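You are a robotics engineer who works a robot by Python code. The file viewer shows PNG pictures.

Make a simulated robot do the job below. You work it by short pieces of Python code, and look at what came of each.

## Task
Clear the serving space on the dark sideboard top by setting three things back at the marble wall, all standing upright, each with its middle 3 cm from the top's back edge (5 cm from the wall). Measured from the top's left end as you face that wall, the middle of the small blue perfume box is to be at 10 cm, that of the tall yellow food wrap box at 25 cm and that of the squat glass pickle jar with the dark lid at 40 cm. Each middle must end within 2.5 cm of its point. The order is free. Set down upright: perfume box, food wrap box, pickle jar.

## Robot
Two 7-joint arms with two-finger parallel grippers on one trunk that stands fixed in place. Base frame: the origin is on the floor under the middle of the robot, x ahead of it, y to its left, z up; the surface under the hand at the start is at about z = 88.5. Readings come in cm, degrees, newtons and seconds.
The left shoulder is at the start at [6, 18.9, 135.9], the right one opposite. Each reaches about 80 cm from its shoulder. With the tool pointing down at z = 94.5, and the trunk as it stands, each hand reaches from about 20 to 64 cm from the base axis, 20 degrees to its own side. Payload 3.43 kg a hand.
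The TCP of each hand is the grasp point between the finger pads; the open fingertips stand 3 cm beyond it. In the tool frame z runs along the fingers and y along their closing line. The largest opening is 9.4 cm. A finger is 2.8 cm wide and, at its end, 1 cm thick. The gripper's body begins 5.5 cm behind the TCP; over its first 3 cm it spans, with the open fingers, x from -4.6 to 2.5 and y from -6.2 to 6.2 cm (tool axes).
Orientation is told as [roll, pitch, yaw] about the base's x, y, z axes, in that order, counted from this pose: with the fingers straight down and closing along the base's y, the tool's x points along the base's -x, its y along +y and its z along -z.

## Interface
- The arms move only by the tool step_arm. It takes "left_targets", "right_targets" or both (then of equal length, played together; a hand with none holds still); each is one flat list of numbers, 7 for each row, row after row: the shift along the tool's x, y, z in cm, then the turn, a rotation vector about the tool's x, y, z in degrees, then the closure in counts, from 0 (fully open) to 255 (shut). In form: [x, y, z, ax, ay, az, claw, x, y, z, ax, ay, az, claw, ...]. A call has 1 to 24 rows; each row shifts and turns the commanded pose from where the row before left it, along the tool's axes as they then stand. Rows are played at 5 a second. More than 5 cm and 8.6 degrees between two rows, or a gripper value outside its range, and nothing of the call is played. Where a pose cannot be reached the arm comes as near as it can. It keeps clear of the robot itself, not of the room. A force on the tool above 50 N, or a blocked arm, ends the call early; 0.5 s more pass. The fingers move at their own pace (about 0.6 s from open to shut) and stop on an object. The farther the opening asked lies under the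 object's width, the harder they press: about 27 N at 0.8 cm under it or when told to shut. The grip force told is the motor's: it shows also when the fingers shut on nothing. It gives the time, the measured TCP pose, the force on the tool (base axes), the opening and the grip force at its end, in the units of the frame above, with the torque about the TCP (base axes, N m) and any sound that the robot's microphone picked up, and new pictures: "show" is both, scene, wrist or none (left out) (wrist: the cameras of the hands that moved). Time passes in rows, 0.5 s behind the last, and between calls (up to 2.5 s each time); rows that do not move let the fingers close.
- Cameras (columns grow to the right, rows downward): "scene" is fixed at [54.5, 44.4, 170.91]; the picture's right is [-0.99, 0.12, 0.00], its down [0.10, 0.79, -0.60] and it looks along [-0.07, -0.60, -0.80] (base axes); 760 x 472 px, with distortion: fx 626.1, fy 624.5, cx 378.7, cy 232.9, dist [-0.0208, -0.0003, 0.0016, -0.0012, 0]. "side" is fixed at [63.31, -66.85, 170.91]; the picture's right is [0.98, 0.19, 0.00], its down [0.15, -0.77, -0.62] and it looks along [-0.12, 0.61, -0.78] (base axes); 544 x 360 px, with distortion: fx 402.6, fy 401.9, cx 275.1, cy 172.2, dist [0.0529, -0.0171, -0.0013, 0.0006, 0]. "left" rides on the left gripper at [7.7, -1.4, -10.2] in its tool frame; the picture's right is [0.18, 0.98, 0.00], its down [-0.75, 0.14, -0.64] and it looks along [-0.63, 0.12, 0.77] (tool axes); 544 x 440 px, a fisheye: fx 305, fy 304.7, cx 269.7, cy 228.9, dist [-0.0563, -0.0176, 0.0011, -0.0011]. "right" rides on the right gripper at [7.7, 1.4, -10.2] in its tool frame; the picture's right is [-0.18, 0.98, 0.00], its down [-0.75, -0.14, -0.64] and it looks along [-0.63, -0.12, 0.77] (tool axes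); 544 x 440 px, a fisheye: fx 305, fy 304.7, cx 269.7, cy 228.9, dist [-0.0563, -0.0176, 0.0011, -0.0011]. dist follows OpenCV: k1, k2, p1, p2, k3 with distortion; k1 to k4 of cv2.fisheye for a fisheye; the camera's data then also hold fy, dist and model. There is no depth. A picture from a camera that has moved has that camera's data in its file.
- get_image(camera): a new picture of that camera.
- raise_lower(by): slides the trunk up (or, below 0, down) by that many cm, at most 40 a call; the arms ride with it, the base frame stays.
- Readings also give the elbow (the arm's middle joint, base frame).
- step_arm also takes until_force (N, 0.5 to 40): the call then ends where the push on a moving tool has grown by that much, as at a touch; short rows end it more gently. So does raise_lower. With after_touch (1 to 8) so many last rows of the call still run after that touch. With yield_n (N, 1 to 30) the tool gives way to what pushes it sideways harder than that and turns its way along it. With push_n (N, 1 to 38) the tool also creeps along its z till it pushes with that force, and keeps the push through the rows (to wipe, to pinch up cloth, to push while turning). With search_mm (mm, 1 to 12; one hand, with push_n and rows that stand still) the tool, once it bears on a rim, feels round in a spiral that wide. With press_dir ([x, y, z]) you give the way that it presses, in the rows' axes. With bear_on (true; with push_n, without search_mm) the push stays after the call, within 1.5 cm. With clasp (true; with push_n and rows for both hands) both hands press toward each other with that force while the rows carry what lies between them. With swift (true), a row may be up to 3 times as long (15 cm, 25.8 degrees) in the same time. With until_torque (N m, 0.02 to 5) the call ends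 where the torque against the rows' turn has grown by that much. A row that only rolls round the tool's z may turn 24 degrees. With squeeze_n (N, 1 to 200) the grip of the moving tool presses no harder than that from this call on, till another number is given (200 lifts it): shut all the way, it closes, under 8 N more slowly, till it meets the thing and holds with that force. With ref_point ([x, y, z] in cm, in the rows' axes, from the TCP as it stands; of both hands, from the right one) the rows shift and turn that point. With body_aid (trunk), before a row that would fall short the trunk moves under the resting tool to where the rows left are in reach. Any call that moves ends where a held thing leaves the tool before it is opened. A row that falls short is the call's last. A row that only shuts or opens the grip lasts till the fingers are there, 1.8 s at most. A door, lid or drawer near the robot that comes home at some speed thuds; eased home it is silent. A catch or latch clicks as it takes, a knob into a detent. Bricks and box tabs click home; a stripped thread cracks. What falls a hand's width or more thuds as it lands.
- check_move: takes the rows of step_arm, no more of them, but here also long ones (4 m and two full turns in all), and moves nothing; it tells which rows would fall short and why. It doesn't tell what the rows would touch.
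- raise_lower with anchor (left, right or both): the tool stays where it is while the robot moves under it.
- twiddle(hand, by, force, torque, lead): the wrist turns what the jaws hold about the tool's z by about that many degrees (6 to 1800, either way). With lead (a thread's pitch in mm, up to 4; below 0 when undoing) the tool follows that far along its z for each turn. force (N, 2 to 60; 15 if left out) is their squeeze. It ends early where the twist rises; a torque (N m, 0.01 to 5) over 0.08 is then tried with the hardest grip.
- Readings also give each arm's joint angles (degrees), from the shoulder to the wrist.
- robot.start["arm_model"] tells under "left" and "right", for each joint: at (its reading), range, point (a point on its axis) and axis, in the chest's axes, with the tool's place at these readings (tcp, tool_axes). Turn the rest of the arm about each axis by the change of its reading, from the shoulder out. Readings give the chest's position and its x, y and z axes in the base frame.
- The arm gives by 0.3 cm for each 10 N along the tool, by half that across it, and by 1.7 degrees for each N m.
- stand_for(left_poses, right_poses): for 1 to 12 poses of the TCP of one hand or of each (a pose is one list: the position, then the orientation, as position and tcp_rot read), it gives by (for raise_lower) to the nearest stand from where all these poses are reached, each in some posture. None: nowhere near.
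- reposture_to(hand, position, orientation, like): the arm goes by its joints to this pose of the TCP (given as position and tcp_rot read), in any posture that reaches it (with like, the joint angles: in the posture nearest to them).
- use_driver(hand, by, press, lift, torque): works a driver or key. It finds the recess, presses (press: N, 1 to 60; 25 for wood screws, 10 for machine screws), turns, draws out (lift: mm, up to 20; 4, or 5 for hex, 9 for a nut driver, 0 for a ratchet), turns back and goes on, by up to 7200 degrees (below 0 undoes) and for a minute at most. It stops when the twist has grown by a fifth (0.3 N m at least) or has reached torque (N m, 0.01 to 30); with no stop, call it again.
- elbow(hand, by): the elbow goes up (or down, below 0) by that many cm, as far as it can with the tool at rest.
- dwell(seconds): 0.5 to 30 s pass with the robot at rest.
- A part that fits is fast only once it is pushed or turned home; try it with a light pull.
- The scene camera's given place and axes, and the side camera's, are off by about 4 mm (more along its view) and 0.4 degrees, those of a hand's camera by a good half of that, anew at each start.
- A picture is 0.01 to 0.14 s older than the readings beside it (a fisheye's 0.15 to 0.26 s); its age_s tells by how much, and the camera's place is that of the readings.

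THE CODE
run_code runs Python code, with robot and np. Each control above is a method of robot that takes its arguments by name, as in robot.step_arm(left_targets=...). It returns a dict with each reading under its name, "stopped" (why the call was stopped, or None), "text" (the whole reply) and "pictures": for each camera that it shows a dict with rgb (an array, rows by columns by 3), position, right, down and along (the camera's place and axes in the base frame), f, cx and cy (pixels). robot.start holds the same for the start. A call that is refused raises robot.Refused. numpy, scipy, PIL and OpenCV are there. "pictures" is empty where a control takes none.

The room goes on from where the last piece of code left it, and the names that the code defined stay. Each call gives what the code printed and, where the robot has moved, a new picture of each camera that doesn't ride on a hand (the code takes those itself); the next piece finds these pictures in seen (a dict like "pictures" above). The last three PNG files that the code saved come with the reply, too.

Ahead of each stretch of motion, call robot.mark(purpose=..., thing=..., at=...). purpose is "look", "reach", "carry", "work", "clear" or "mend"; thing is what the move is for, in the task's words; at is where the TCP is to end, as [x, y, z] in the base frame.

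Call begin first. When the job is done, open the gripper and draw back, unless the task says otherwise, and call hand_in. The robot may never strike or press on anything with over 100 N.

Request:
begin()

```text
The code runs in /workdir/runs/start0.
t: 0.0
left_position: [38.7, 14.49, 116.98]
left_tcp_rot: [0.0, 0.2, 0.0]
left_wrist_force: [-0.3, 0.9, 0.5]
left_moment: [-0.01, -0.01, -0.03]
left_grip_width: 9.38
left_grasp_force: 0.1
left_joint angles: [-7.6, 18.2, 23.5, 112.8, 0.0, 25.5, 7.6]
left_elbow: [23.82, 16.78, 160.5]
right_position: [33.5, -24.3, 117.99]
right_tcp_rot: [0.0, -0.1, 0.0]
right_wrist_force: [0.4, -0.2, 0.4]
right_moment: [0.0, 0.0, 0.02]
right_grip_width: 9.39
right_grasp_force: 0.2
right_joint angles: [11.0, 6.2, 31.3, 119.6, 0.0, 22.9, -11.0]
right_elbow: [19.82, -21.64, 162.33]
trunk travel left (down, up): [-93.1, 5.9]
chest position: [0.21, -0.11, 135.84]
chest axes: [[1.0, -0.0002, -0.0013], [0.0002, 1.0, 0.0003], [0.0013, -0.0003, 1.0]]
at 0 s; pictures: scene, side
```

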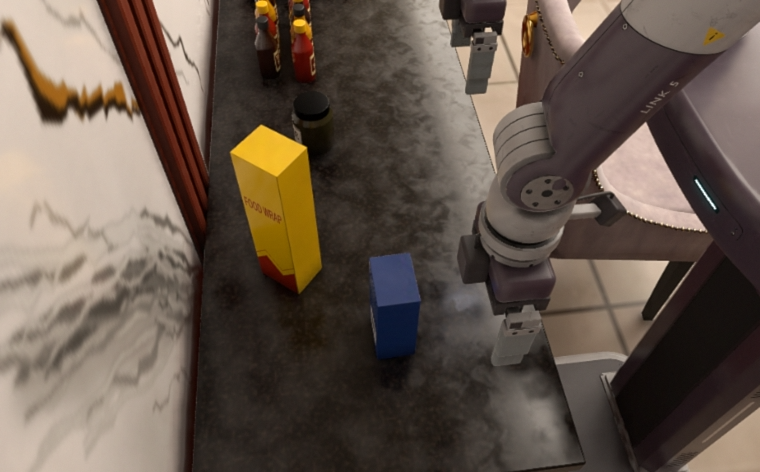

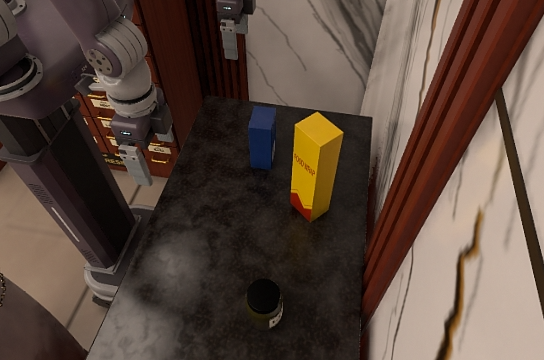

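```python
from PIL import Image
import cv2
S=robot.start
print(S.keys())
for k,v in S['pictures'].items():
    print(k,{a:(b if a!='rgb' else b.shape) for a,b in v.items()})
print(S['arm_model'])
P={}
for c in ['scene','side','left','right']:
    r=robot.get_image(camera=c)
    P[c]=r['pictures'][c]
    print(c,{a:(b if a!='rgb' else b.shape) for a,b in P[c].items()})
def save(img,name,sc=2):
    Image.fromarray(img).resize((int(img.shape[1]*sc),int(img.shape[0]*sc)),Image.LANCZOS).save(name)
save(P['scene']['rgb'],'scene.png',2)
save(P['left']['rgb'],'left.png',2)
save(P['right']['rgb'],'right.png',2)
```

```text
dict_keys(['stopped', 'text', 't', 'left_position', 'left_tcp_rot', 'left_wrist_force', 'left_moment', 'left_grip_width', 'left_grasp_force', 'left_joint angles', 'left_elbow', 'right_position', 'right_tcp_rot', 'right_wrist_force', 'right_moment', 'right_grip_width', 'right_grasp_force', 'right_joint angles', 'right_elbow', 'trunk travel left (down, up)', 'chest position', 'chest axes', 'pictures', 'arm_model'])
scene {'position': array([ 54.5 ,  44.4 , 170.91]), 'right': array([-0.9924,  0.1231,  0.    ]), 'down': array([ 0.0981,  0.7912, -0.6037]), 'along': array([-0.0743, -0.5991, -0.7972]), 'f': 626.1, 'cx': 378.7, 'cy': 232.9, 'fy': 624.5, 'dist': array([-0.0208, -0.0003,  0.0016, -0.0012,  0.    ]), 'model': 'radial', 'age_s': 0.051, 'rgb': (472, 760, 3)}
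right {'position': array([ 25.94, -22.67, 128.2 ]), 'right': array([1.838e-01, 9.830e-01, 7.000e-04]), 'down': array([ 0.7543, -0.1415,  0.6411]), 'along': array([ 0.6303, -0.1174, -0.7674]), 'f': 305.0, 'cx': 269.7, 'cy': 228.9, 'fy': 304.7, 'dist': array([-0.0563, -0.0176,  0.0011, -0.0011]), 'model': 'fisheye', 'age_s': 0.194, 'rgb': (440, 544, 3)}
left {'position': array([ 31.08,  13.09, 127.12]), 'right': array([-1.817e-01,  9.834e-01, -1.000e-04]), 'down': array([0.7549, 0.1395, 0.6409]), 'along': array([ 0.6302,  0.1164, -0.7676]), 'f': 305.0, 'cx': 269.7, 'cy': 228.9, 'fy': 304.7, 'dist': array([-0.0563, -0.0176,  0.0011, -0.0011]), 'model': 'fisheye', 'age_s': 0.19, 'rgb': (440, 544, 3)}
side {'position': array([ 63.31, -66.85, 170.91]), 'right': array([0.9823, 0.1872, 0.    ]), 'down': array([ 0.1466, -0.7691, -0.6221]), 'along': array([-0.1165,  0.6111, -0.783 ]), 'f': 402.6, 'cx': 275.1, 'cy': 172.2, 'fy': 401.9, 'dist': array([ 0.0529, -0.0171, -0.0013,  0.0006,  0.    ]), 'model': 'radial', 'age_s': 0.074, 'rgb': (360, 544, 3)}
{'left': {'at': [-7.63, 18.23, 23.48, 112.76, -0.01, 25.52, 7.62], 'range': [[-129.0, 129.0], [-18.0, 155.0], [-26.0, 95.0], [2.0, 147.0], [-164.0, 164.0], [-115.0, 55.0], [-172.0, 172.0]], 'point': [[5.84, 18.92, -9.96], [5.83, 18.92, 0.04], [10.73, 18.27, 15.13], [23.75, 16.53, 24.69], [30.56, 15.61, 18.38], [38.44, 14.56, 1.8], [38.45, 14.55, -5.2]], 'axis': [[-0.0013, 0.0003, 1.0], [0.1327, 0.9912, -0.0001], [0.1327, 0.9912, -0.0001], [0.1327, 0.9912, -0.0001], [-0.4283, 0.0575, 0.9018], [0.1328, 0.9911, -0.0001], [-0.0014, 0.0002, 1.0]], 'slides': [False, False, False, False, False, False, False], 'tcp': [38.47, 14.55, -18.7], 'tool_axes': [[-1.0, 0.0002, -0.0014], [0.0002, 1.0, -0.0002], [0.0014, -0.0002, -1.0]]}, 'right': {'at':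 [11.04, 6.24, 31.28, 119.55, -0.02, 22.9, -11.0], 'range': [[-129.0, 129.0], [-18.0, 155.0], [-26.0, 95.0], [2.0, 147.0], [-164.0, 164.0], [-115.0, 55.0], [-172.0, 172.0]], 'point': [[5.84, -18.85, -9.95], [5.83, -18.84, 0.05], [7.5, -19.17, 15.84], [19.68, -21.55, 26.33], [26.13, -22.81, 19.72], [33.19, -24.18, 2.79], [33.2, -24.19, -4.21]], 'axis': [[0.0013, -0.0003, -1.0], [0.1916, 0.9815, 0.0], [0.1916, 0.9815, 0.0], [0.1916, 0.9815, 0.0], [0.3836, -0.0749, -0.9205], [0.1912, 0.9816, -0.0002], [0.0017, -0.0005, -1.0]], 'slides': [False, False, False, False, False, False, False], 'tcp': [33.22, -24.19, -17.71], 'tool_axes': [[-1.0, 0.0004, -0.0017], [0.0004, 1.0, -0.0005], [0.0017, -0.0005, -1.0]]}}
scene {'position': array([ 54.5 ,  44.4 , 170.91]), 'right': array([-0.9924,  0.1231,  0.    ]), 'down': array([ 0.0981,  0.7912, -0.6037]), 'along': array([-0.0743, -0.5991, -0.7972]), 'f': 626.1, 'cx': 378.7, 'cy': 232.9, 'fy': 624.5, 'dist': array([-0.0208, -0.0003,  0.0016, -0.0012,  0.    ]), 'model': 'radial', 'age_s': 0.051, 'rgb': (472, 760, 3)}
side {'position': array([ 63.31, -66.85, 170.91]), 'right': array([0.9823, 0.1872, 0.    ]), 'down': array([ 0.1466, -0.7691, -0.6221]), 'along': array([-0.1165,  0.6111, -0.783 ]), 'f': 402.6, 'cx': 275.1, 'cy': 172.2, 'fy': 401.9, 'dist': array([ 0.0529, -0.0171, -0.0013,  0.0006,  0.    ]), 'model': 'radial', 'age_s': 0.074, 'rgb': (360, 544, 3)}
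left {'position': array([ 31.08,  13.09, 127.12]), 'right': array([-1.817e-01,  9.834e-01, -1.000e-04]), 'down': array([0.7549, 0.1395, 0.6409]), 'along': array([ 0.6302,  0.1164, -0.7676]), 'f': 305.0, 'cx': 269.7, 'cy': 228.9, 'fy': 304.7, 'dist': array([-0.0563, -0.0176,  0.0011, -0.0011]), 'model': 'fisheye', 'age_s': 0.19, 'rgb': (440, 544, 3)}
right {'position': array([ 25.94, -22.67, 128.2 ]), 'right': array([1.838e-01, 9.830e-01, 7.000e-04]), 'down': array([ 0.7543, -0.1415,  0.6411]), 'along': array([ 0.6303, -0.1174, -0.7674]), 'f': 305.0, 'cx': 269.7, 'cy': 228.9, 'fy': 304.7, 'dist': array([-0.0563, -0.0176,  0.0011, -0.0011]), 'model': 'fisheye', 'age_s': 0.194, 'rgb': (440, 544, 3)}
at 0 s; pictures: scene.png, left.png, right.png
```

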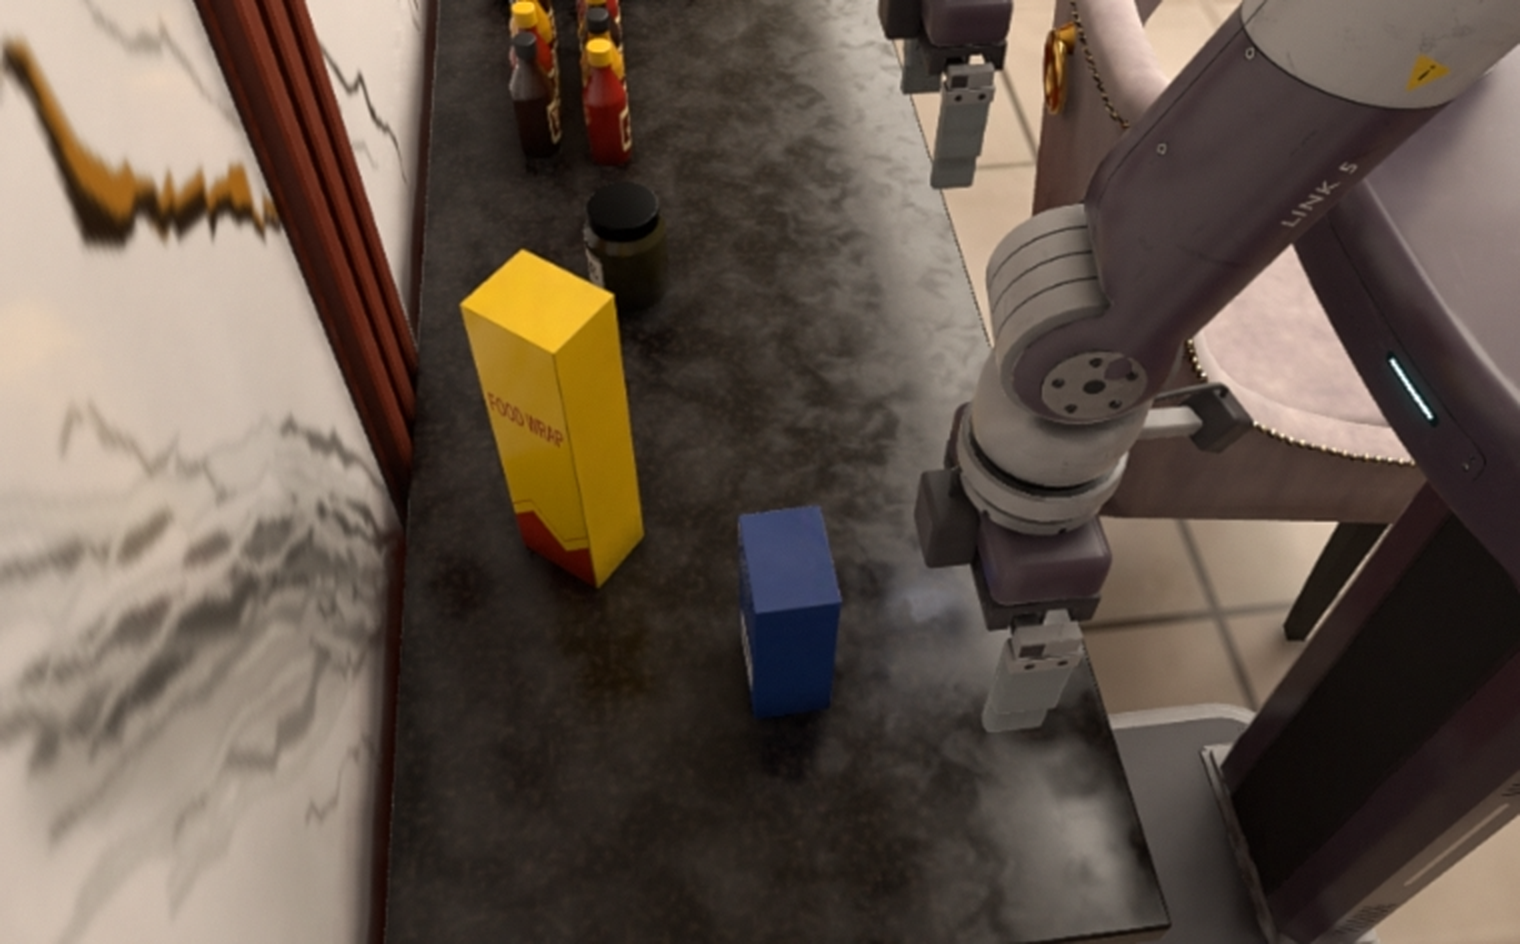

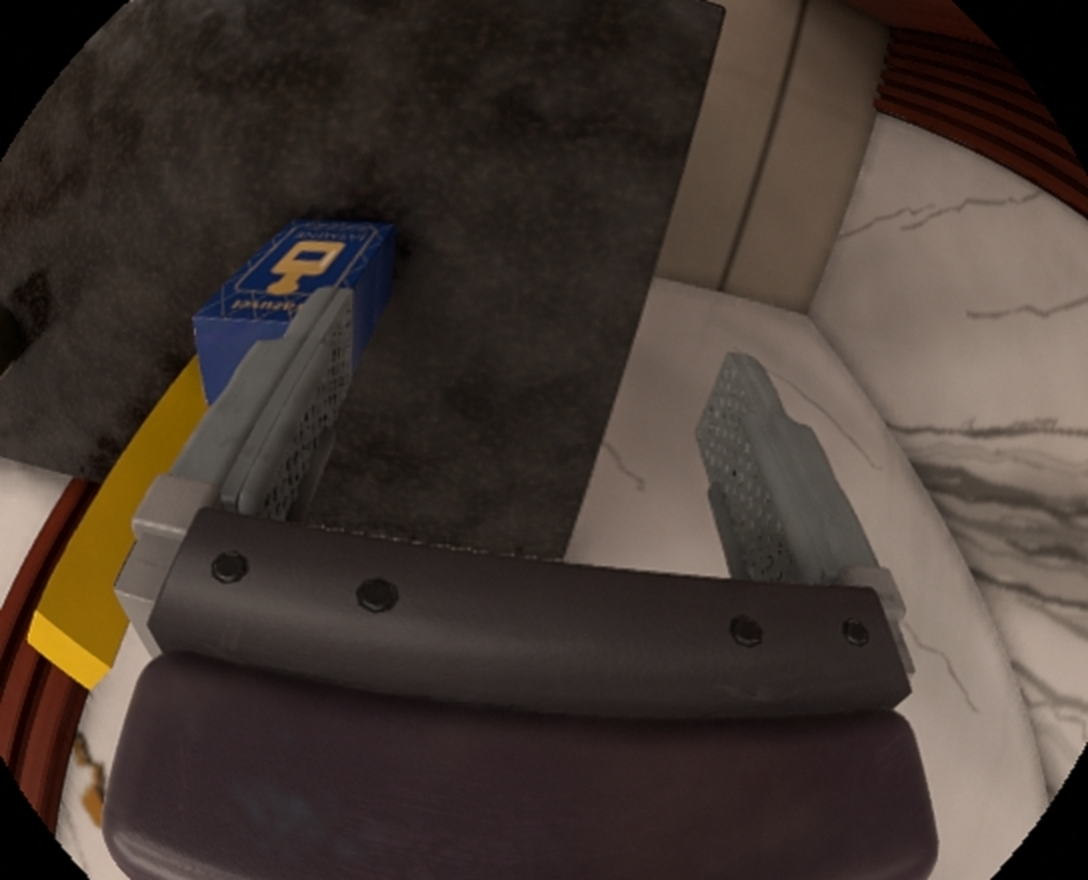

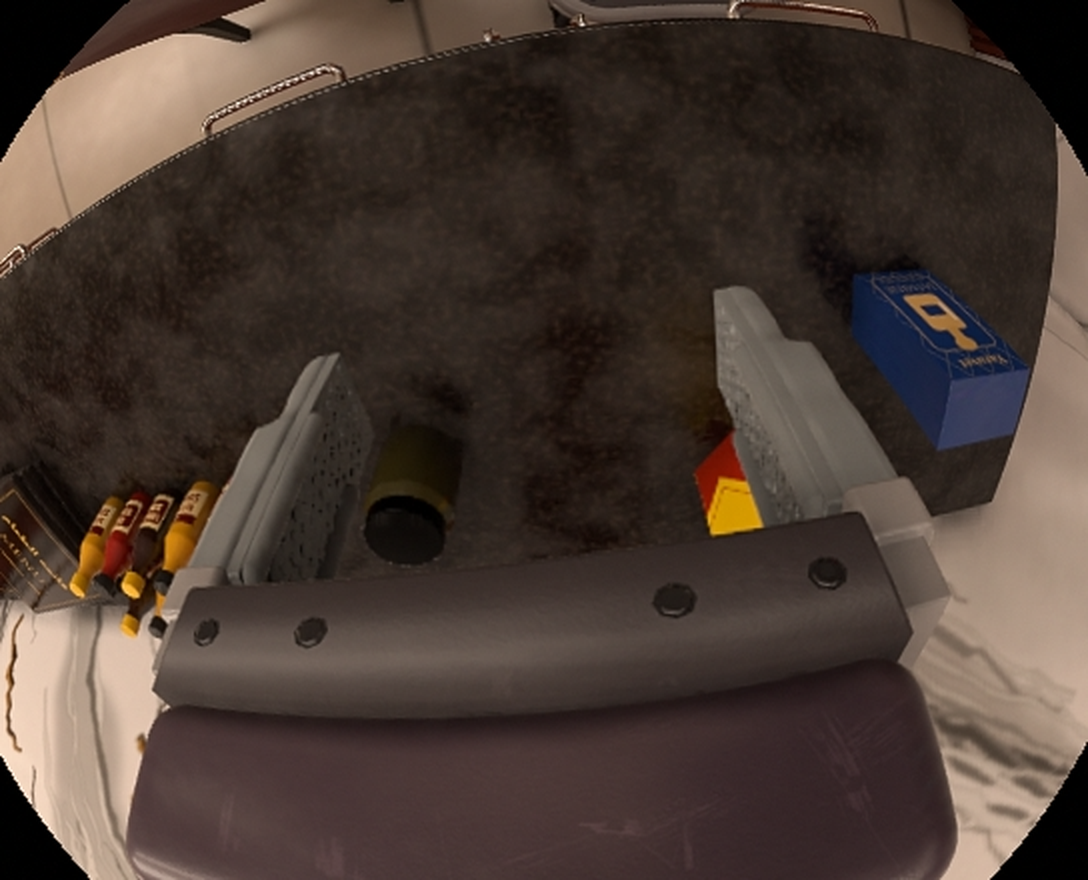

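```python
from PIL import ImageDraw
from scipy.spatial.transform import Rotation as Rot
from scipy.optimize import least_squares
def Kof(c): return np.array([[c['f'],0,c['cx']],[0,c.get('fy',c['f']),c['cy']],[0,0,1.]])
def Rc(c): return np.array([c['right'],c['down'],c['along']],float)
def ray(c,uv):
    p=np.array(uv,float).reshape(-1,1,2)
    if c['model']=='fisheye': n=cv2.fisheye.undistortPoints(p,Kof(c),np.array(c['dist'],float)[:4])
    else: n=cv2.undistortPoints(p,Kof(c),np.array(c['dist'],float))
    n=n.reshape(-1,2); d=np.c_[n,np.ones(len(n))]@Rc(c)
    d/=np.linalg.norm(d,axis=1)[:,None]
    return d if len(d)>1 else d[0]
def proj(c,X):
    X=np.array(X,float).reshape(-1,3)
    q=(X-np.array(c['position']))@Rc(c).T
    if c['model']=='fisheye':
        r=np.hypot(q[:,0],q[:,1]); th=np.arctan2(r,q[:,2]); k=c['dist']
        td=th*(1+k[0]*th**2+k[1]*th**4+k[2]*th**6+k[3]*th**8)
        uv=np.c_[c['f']*td*q[:,0]/np.maximum(r,1e-9)+c['cx'],c['fy']*td*q[:,1]/np.maximum(r,1e-9)+c['cy']]
    else:
        uv=cv2.projectPoints(q,np.zeros(3),np.zeros(3),Kof(c),np.array(c['dist'],float))[0].reshape(-1,2)
    return uv if len(uv)>1 else uv[0]
def onz(c,uv,z):
    d=ray(c,uv); o=np.array(c['position'])
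    if d.ndim==1: return o+d*(z-o[2])/d[2]
    return o+d*((z-o[2])/d[:,2])[:,None]
def tri(*obs):
    A=np.zeros((3,3));b=np.zeros(3)
    for c,uv in obs:
        d=ray(c,uv);M=np.eye(3)-np.outer(d,d);A+=M;b+=M@np.array(c['position'])
    X=np.linalg.solve(A,b)
    return X,[np.round(proj(c,X)-np.array(uv),1) for c,uv in obs]
def crop(c,box,name,sc=6,gamma=1.0,pts=None,lines=None,step=10):
    x0,y0,x1,y1=box
    a=c['rgb'][y0:y1,x0:x1].astype(float)/255
    a=(a**gamma*255).astype(np.uint8)
    im=Image.fromarray(a).resize(((x1-x0)*sc,(y1-y0)*sc),Image.BICUBIC)
    d=ImageDraw.Draw(im)
    for x in range((x0//step+1)*step,x1,step):
        X=(x-x0+.5)*sc; d.line([X,0,X,8],fill='cyan'); d.text((X+2,8),str(x),fill='cyan')
    for y in range((y0//step+1)*step,y1,step):
        Y=(y-y0+.5)*sc; d.line([0,Y,8,Y],fill='cyan'); d.text((10,Y-5),str(y),fill='cyan')
    f=lambda p:((p[0]-x0+.5)*sc,(p[1]-y0+.5)*sc)
    for p in (pts if pts is not None else []):
        X,Y=f(p); d.ellipse([X-3,Y-3,X+3,Y+3],outline='lime')
    for L in (lines or []):
        d.line([f(p) for p in L],fill='lime',width=1)
    im.save(name)
np.set_printoptions(precision=2,suppress=True)
crop(P['side'],(185,80,395,235),'a.png',6,0.7)
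crop(P['scene'],(190,80,350,305),'b.png',5,0.6)
crop(P['scene'],(340,235,450,375),'c.png',7,0.6)
```

```text
at 0 s; pictures: a.png, b.png, c.png
```

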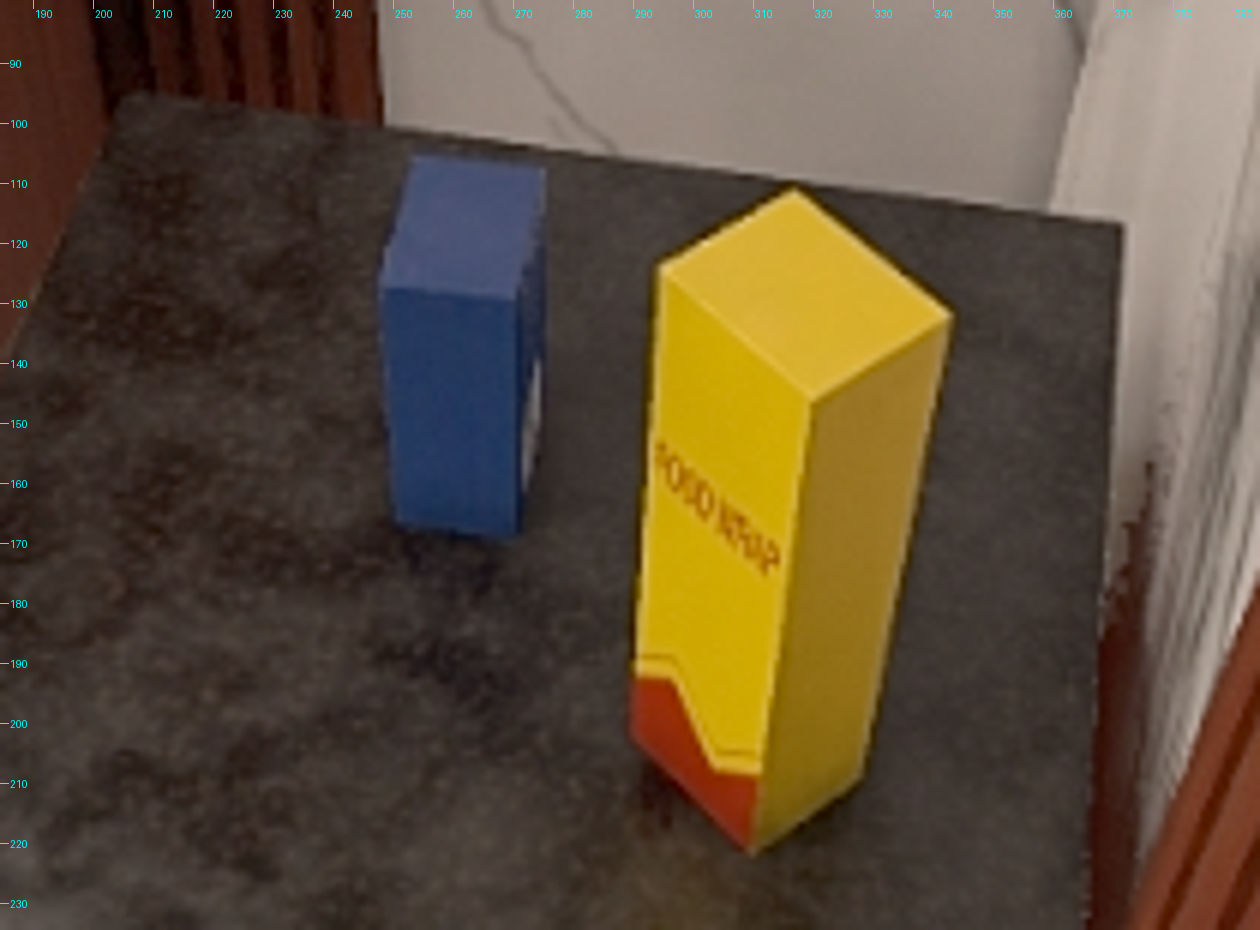

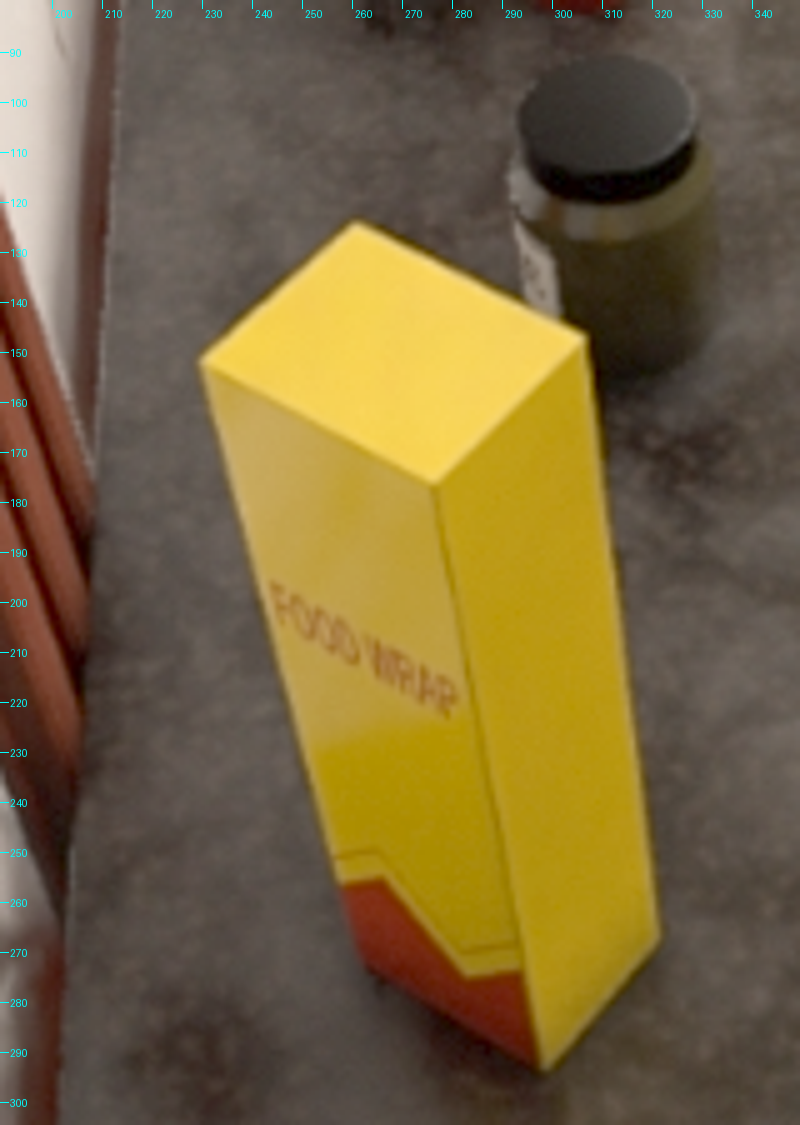

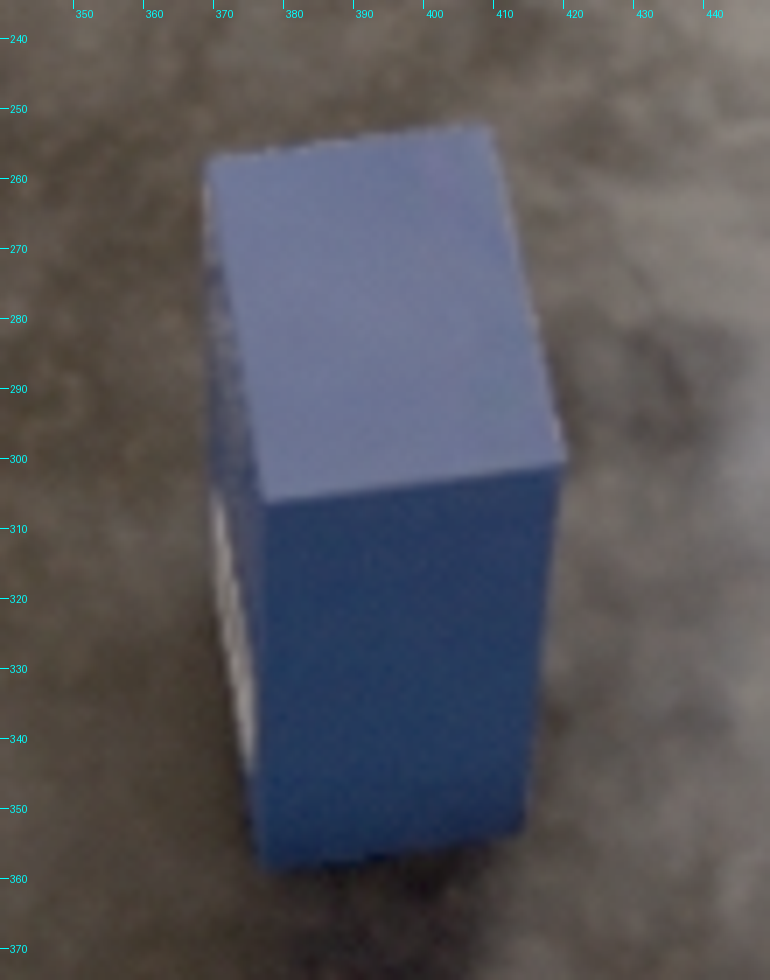

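```python
sc_,sd_=P['scene'],P['side']
pairs={'y_-y':((260.9,123.5),(319.8,146.5)),'y_+x':((229.3,151.5),(343.3,132)),'y_+y':((276.7,176.7),(317,110.7)),'y_-x':((306.9,146.9),(294,123.8)),
'yb_+x':((262.5,272.5),(328.5,209.2)),'yb_-x':((321.7,266.9),(289.5,202)),
'b_+x-y':((368.6,256.9),(270.8,129.2)),'b_-x-y':((409.4,251.9),(247.8,127.2)),'b_-x+y':((420.6,300.5),(253.2,105.5)),'b_+x+y':((377.4,306.2),(275.5,107.3)),
'tab_front':((584.3,463),(204.8,95))}
for k,(a,b) in pairs.items(): print(k,tri((sc_,a),(sd_,b)))
print(onz(sd_,[(204.8,95),(371.8,116.8),(366,230),(359,355)],88.5))
print(onz(sc_,[(584.3,463),(193,470),(203.5,260),(213.5,90),(219,2)],88.5))
print(onz(P['left'],[(362,3.5),(282,278),(0,228.5)],88.5))
print(onz(P['right'],[(496,250.5)],88.5))
crop(P['side'],(225,260,385,360),'a.png',7,0.5)
crop(P['side'],(340,0,544,360),'b.png',3,0.7,step=20)
crop(P['right'],(160,190,300,300),'c.png',7,0.5)
```

```text
y_-y (array([ 62.08, -16.33, 115.77]), [array([ 0.2, -0.1]), array([0.1, 0. ])])
y_+x (array([ 65.99, -11.8 , 115.75]), [array([ 0.1, -0. ]), array([0.1, 0. ])])
y_+y (array([ 60.34,  -6.88, 115.74]), [array([-0.1, -0. ]), array([-0.1,  0. ])])
y_-x (array([ 56.48, -11.39, 115.77]), [array([ 0.2, -0.1]), array([0.1, 0. ])])
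yb_+x (array([ 65.92, -11.71,  88.93]), [array([-0.2,  0. ]), array([-0.2,  0. ])])
yb_-x (array([ 56.48, -11.52,  89.11]), [array([ 0.8, -0.2]), array([0.5, 0.1])])
b_+x-y (array([ 50.01,  -2.21, 103.91]), [array([ 0.3, -0.1]), array([0.1, 0. ])])
b_-x-y (array([ 44.58,  -2.45, 103.77]), [array([ 0.3, -0.1]), array([0.2, 0.1])])
b_-x+y (array([ 44.26,   5.05, 103.77]), [array([ 0.9, -0.3]), array([0.4, 0.1])])
b_+x+y (array([ 49.73,   5.29, 103.91]), [array([ 0.6, -0.2]), array([0.3, 0.1])])
tab_front (array([24.64, 22.91, 88.67]), [array([ 2.7, -0.9]), array([1.1, 0.4])])
[[ 24.16  23.21  88.5 ]
 [ 74.91  23.07  88.5 ]
 [ 75.17 -15.55  88.5 ]
 [ 75.08 -43.33  88.5 ]]
[[ 24.96  22.93  88.5 ]
 [ 75.2   17.54  88.5 ]
 [ 75.3  -15.59  88.5 ]
 [ 75.22 -57.38  88.5 ]
 [ 75.13 -88.68  88.5 ]]
[[ 24.98  23.57  88.5 ]
 [ 74.51  23.53  88.5 ]
 [ 75.29 -49.43  88.5 ]]
[75.4 24.  88.5]
at 0 s; pictures: a.png, b.png, c.png
```

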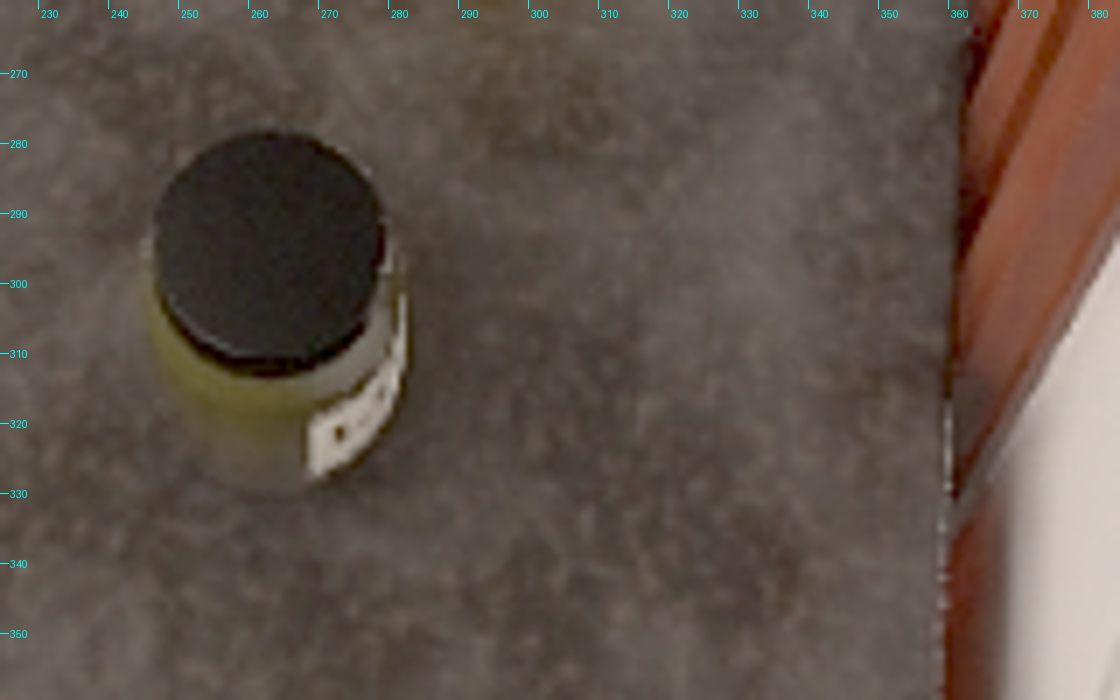

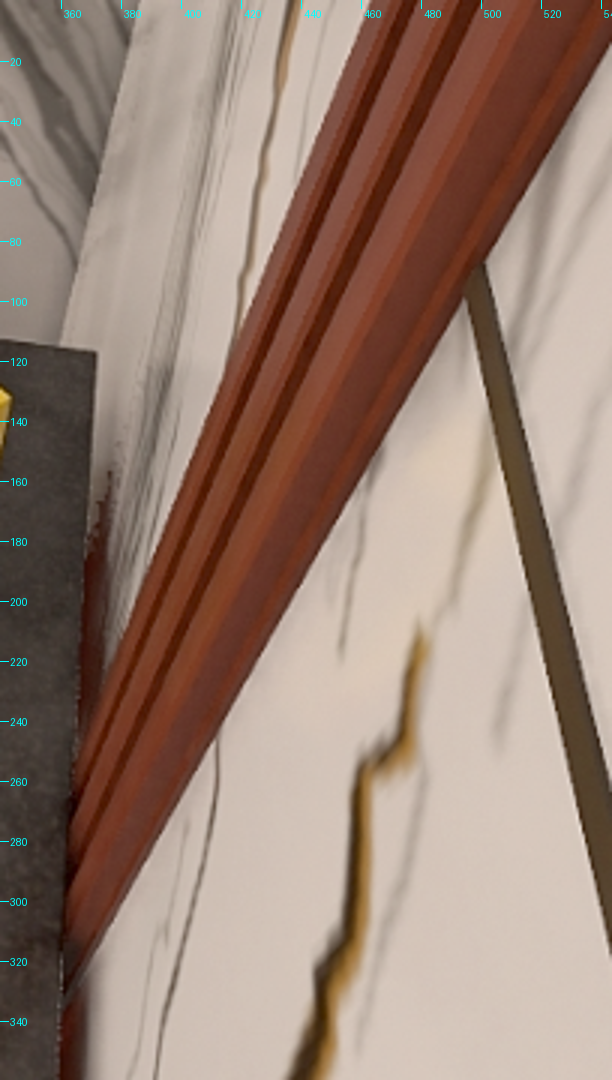

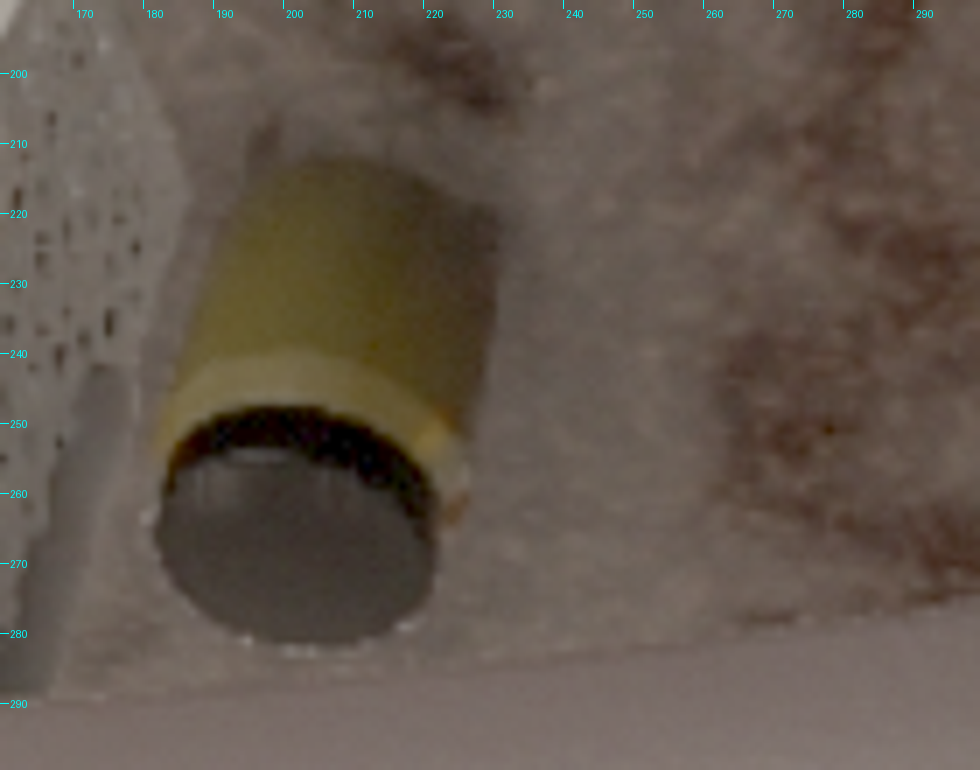

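```python
crop(P['right'],(410,120,544,270),'a.png',7,0.6)
crop(P['left'],(0,95,210,355),'b.png',4,0.6)
crop(P['left'],(260,0,400,300),'c.png',4,0.6)
```

```text
at 0 s; pictures: a.png, b.png, c.png
```

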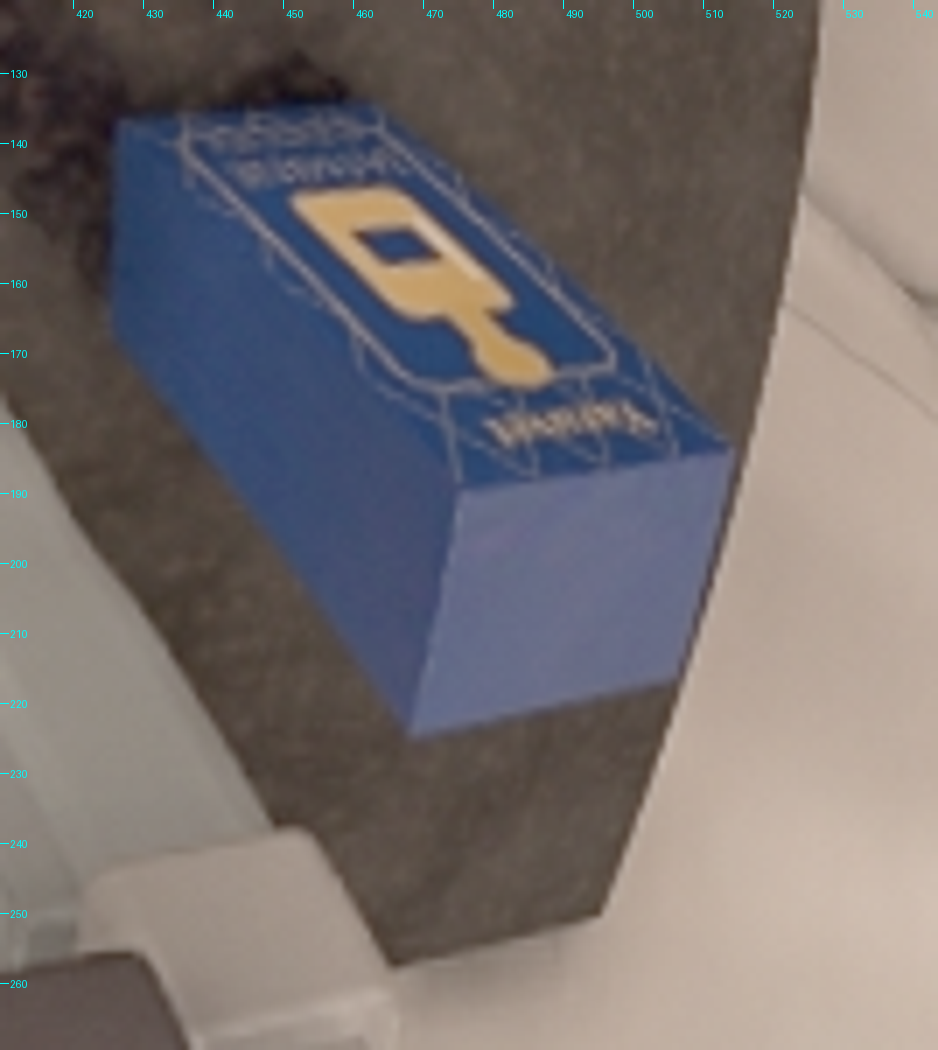

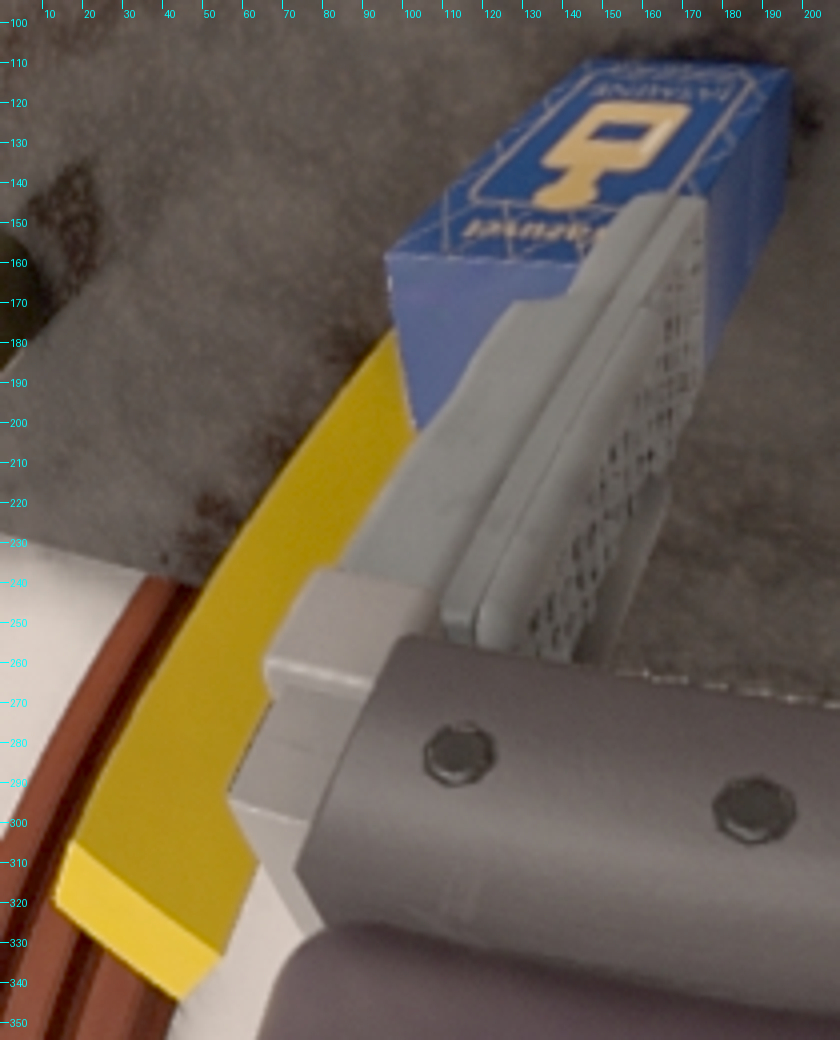

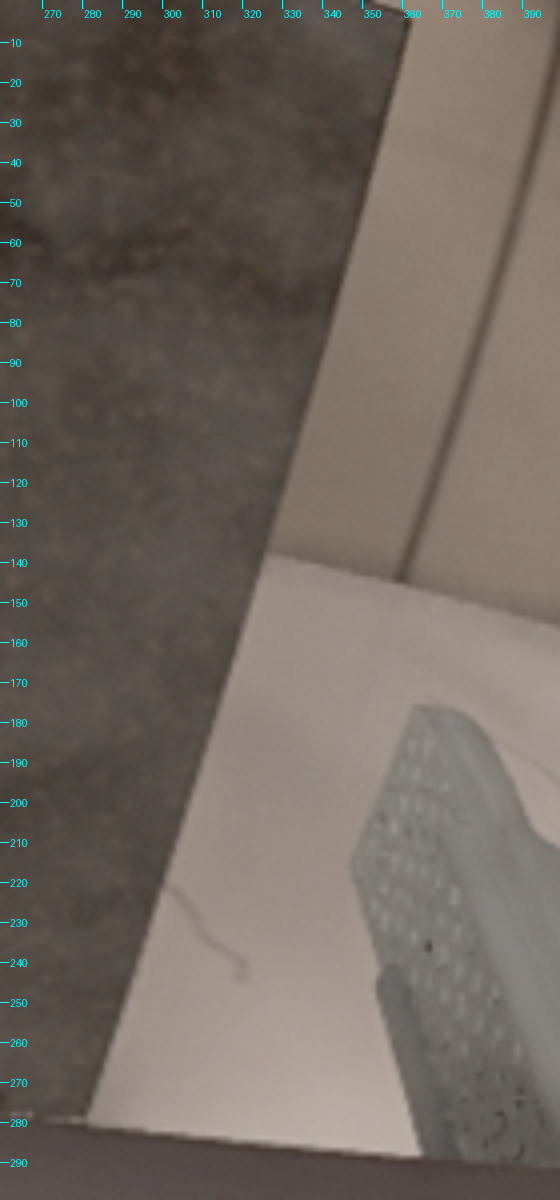

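```python
crop(P['scene'],(80,0,240,300),'a.png',4,0.6)
crop(P['scene'],(490,400,610,472),'b.png',8,0.6)
crop(P['scene'],(275,75,350,170),'c.png',10,0.5)
```

```text
at 0 s; pictures: a.png, b.png, c.png
```

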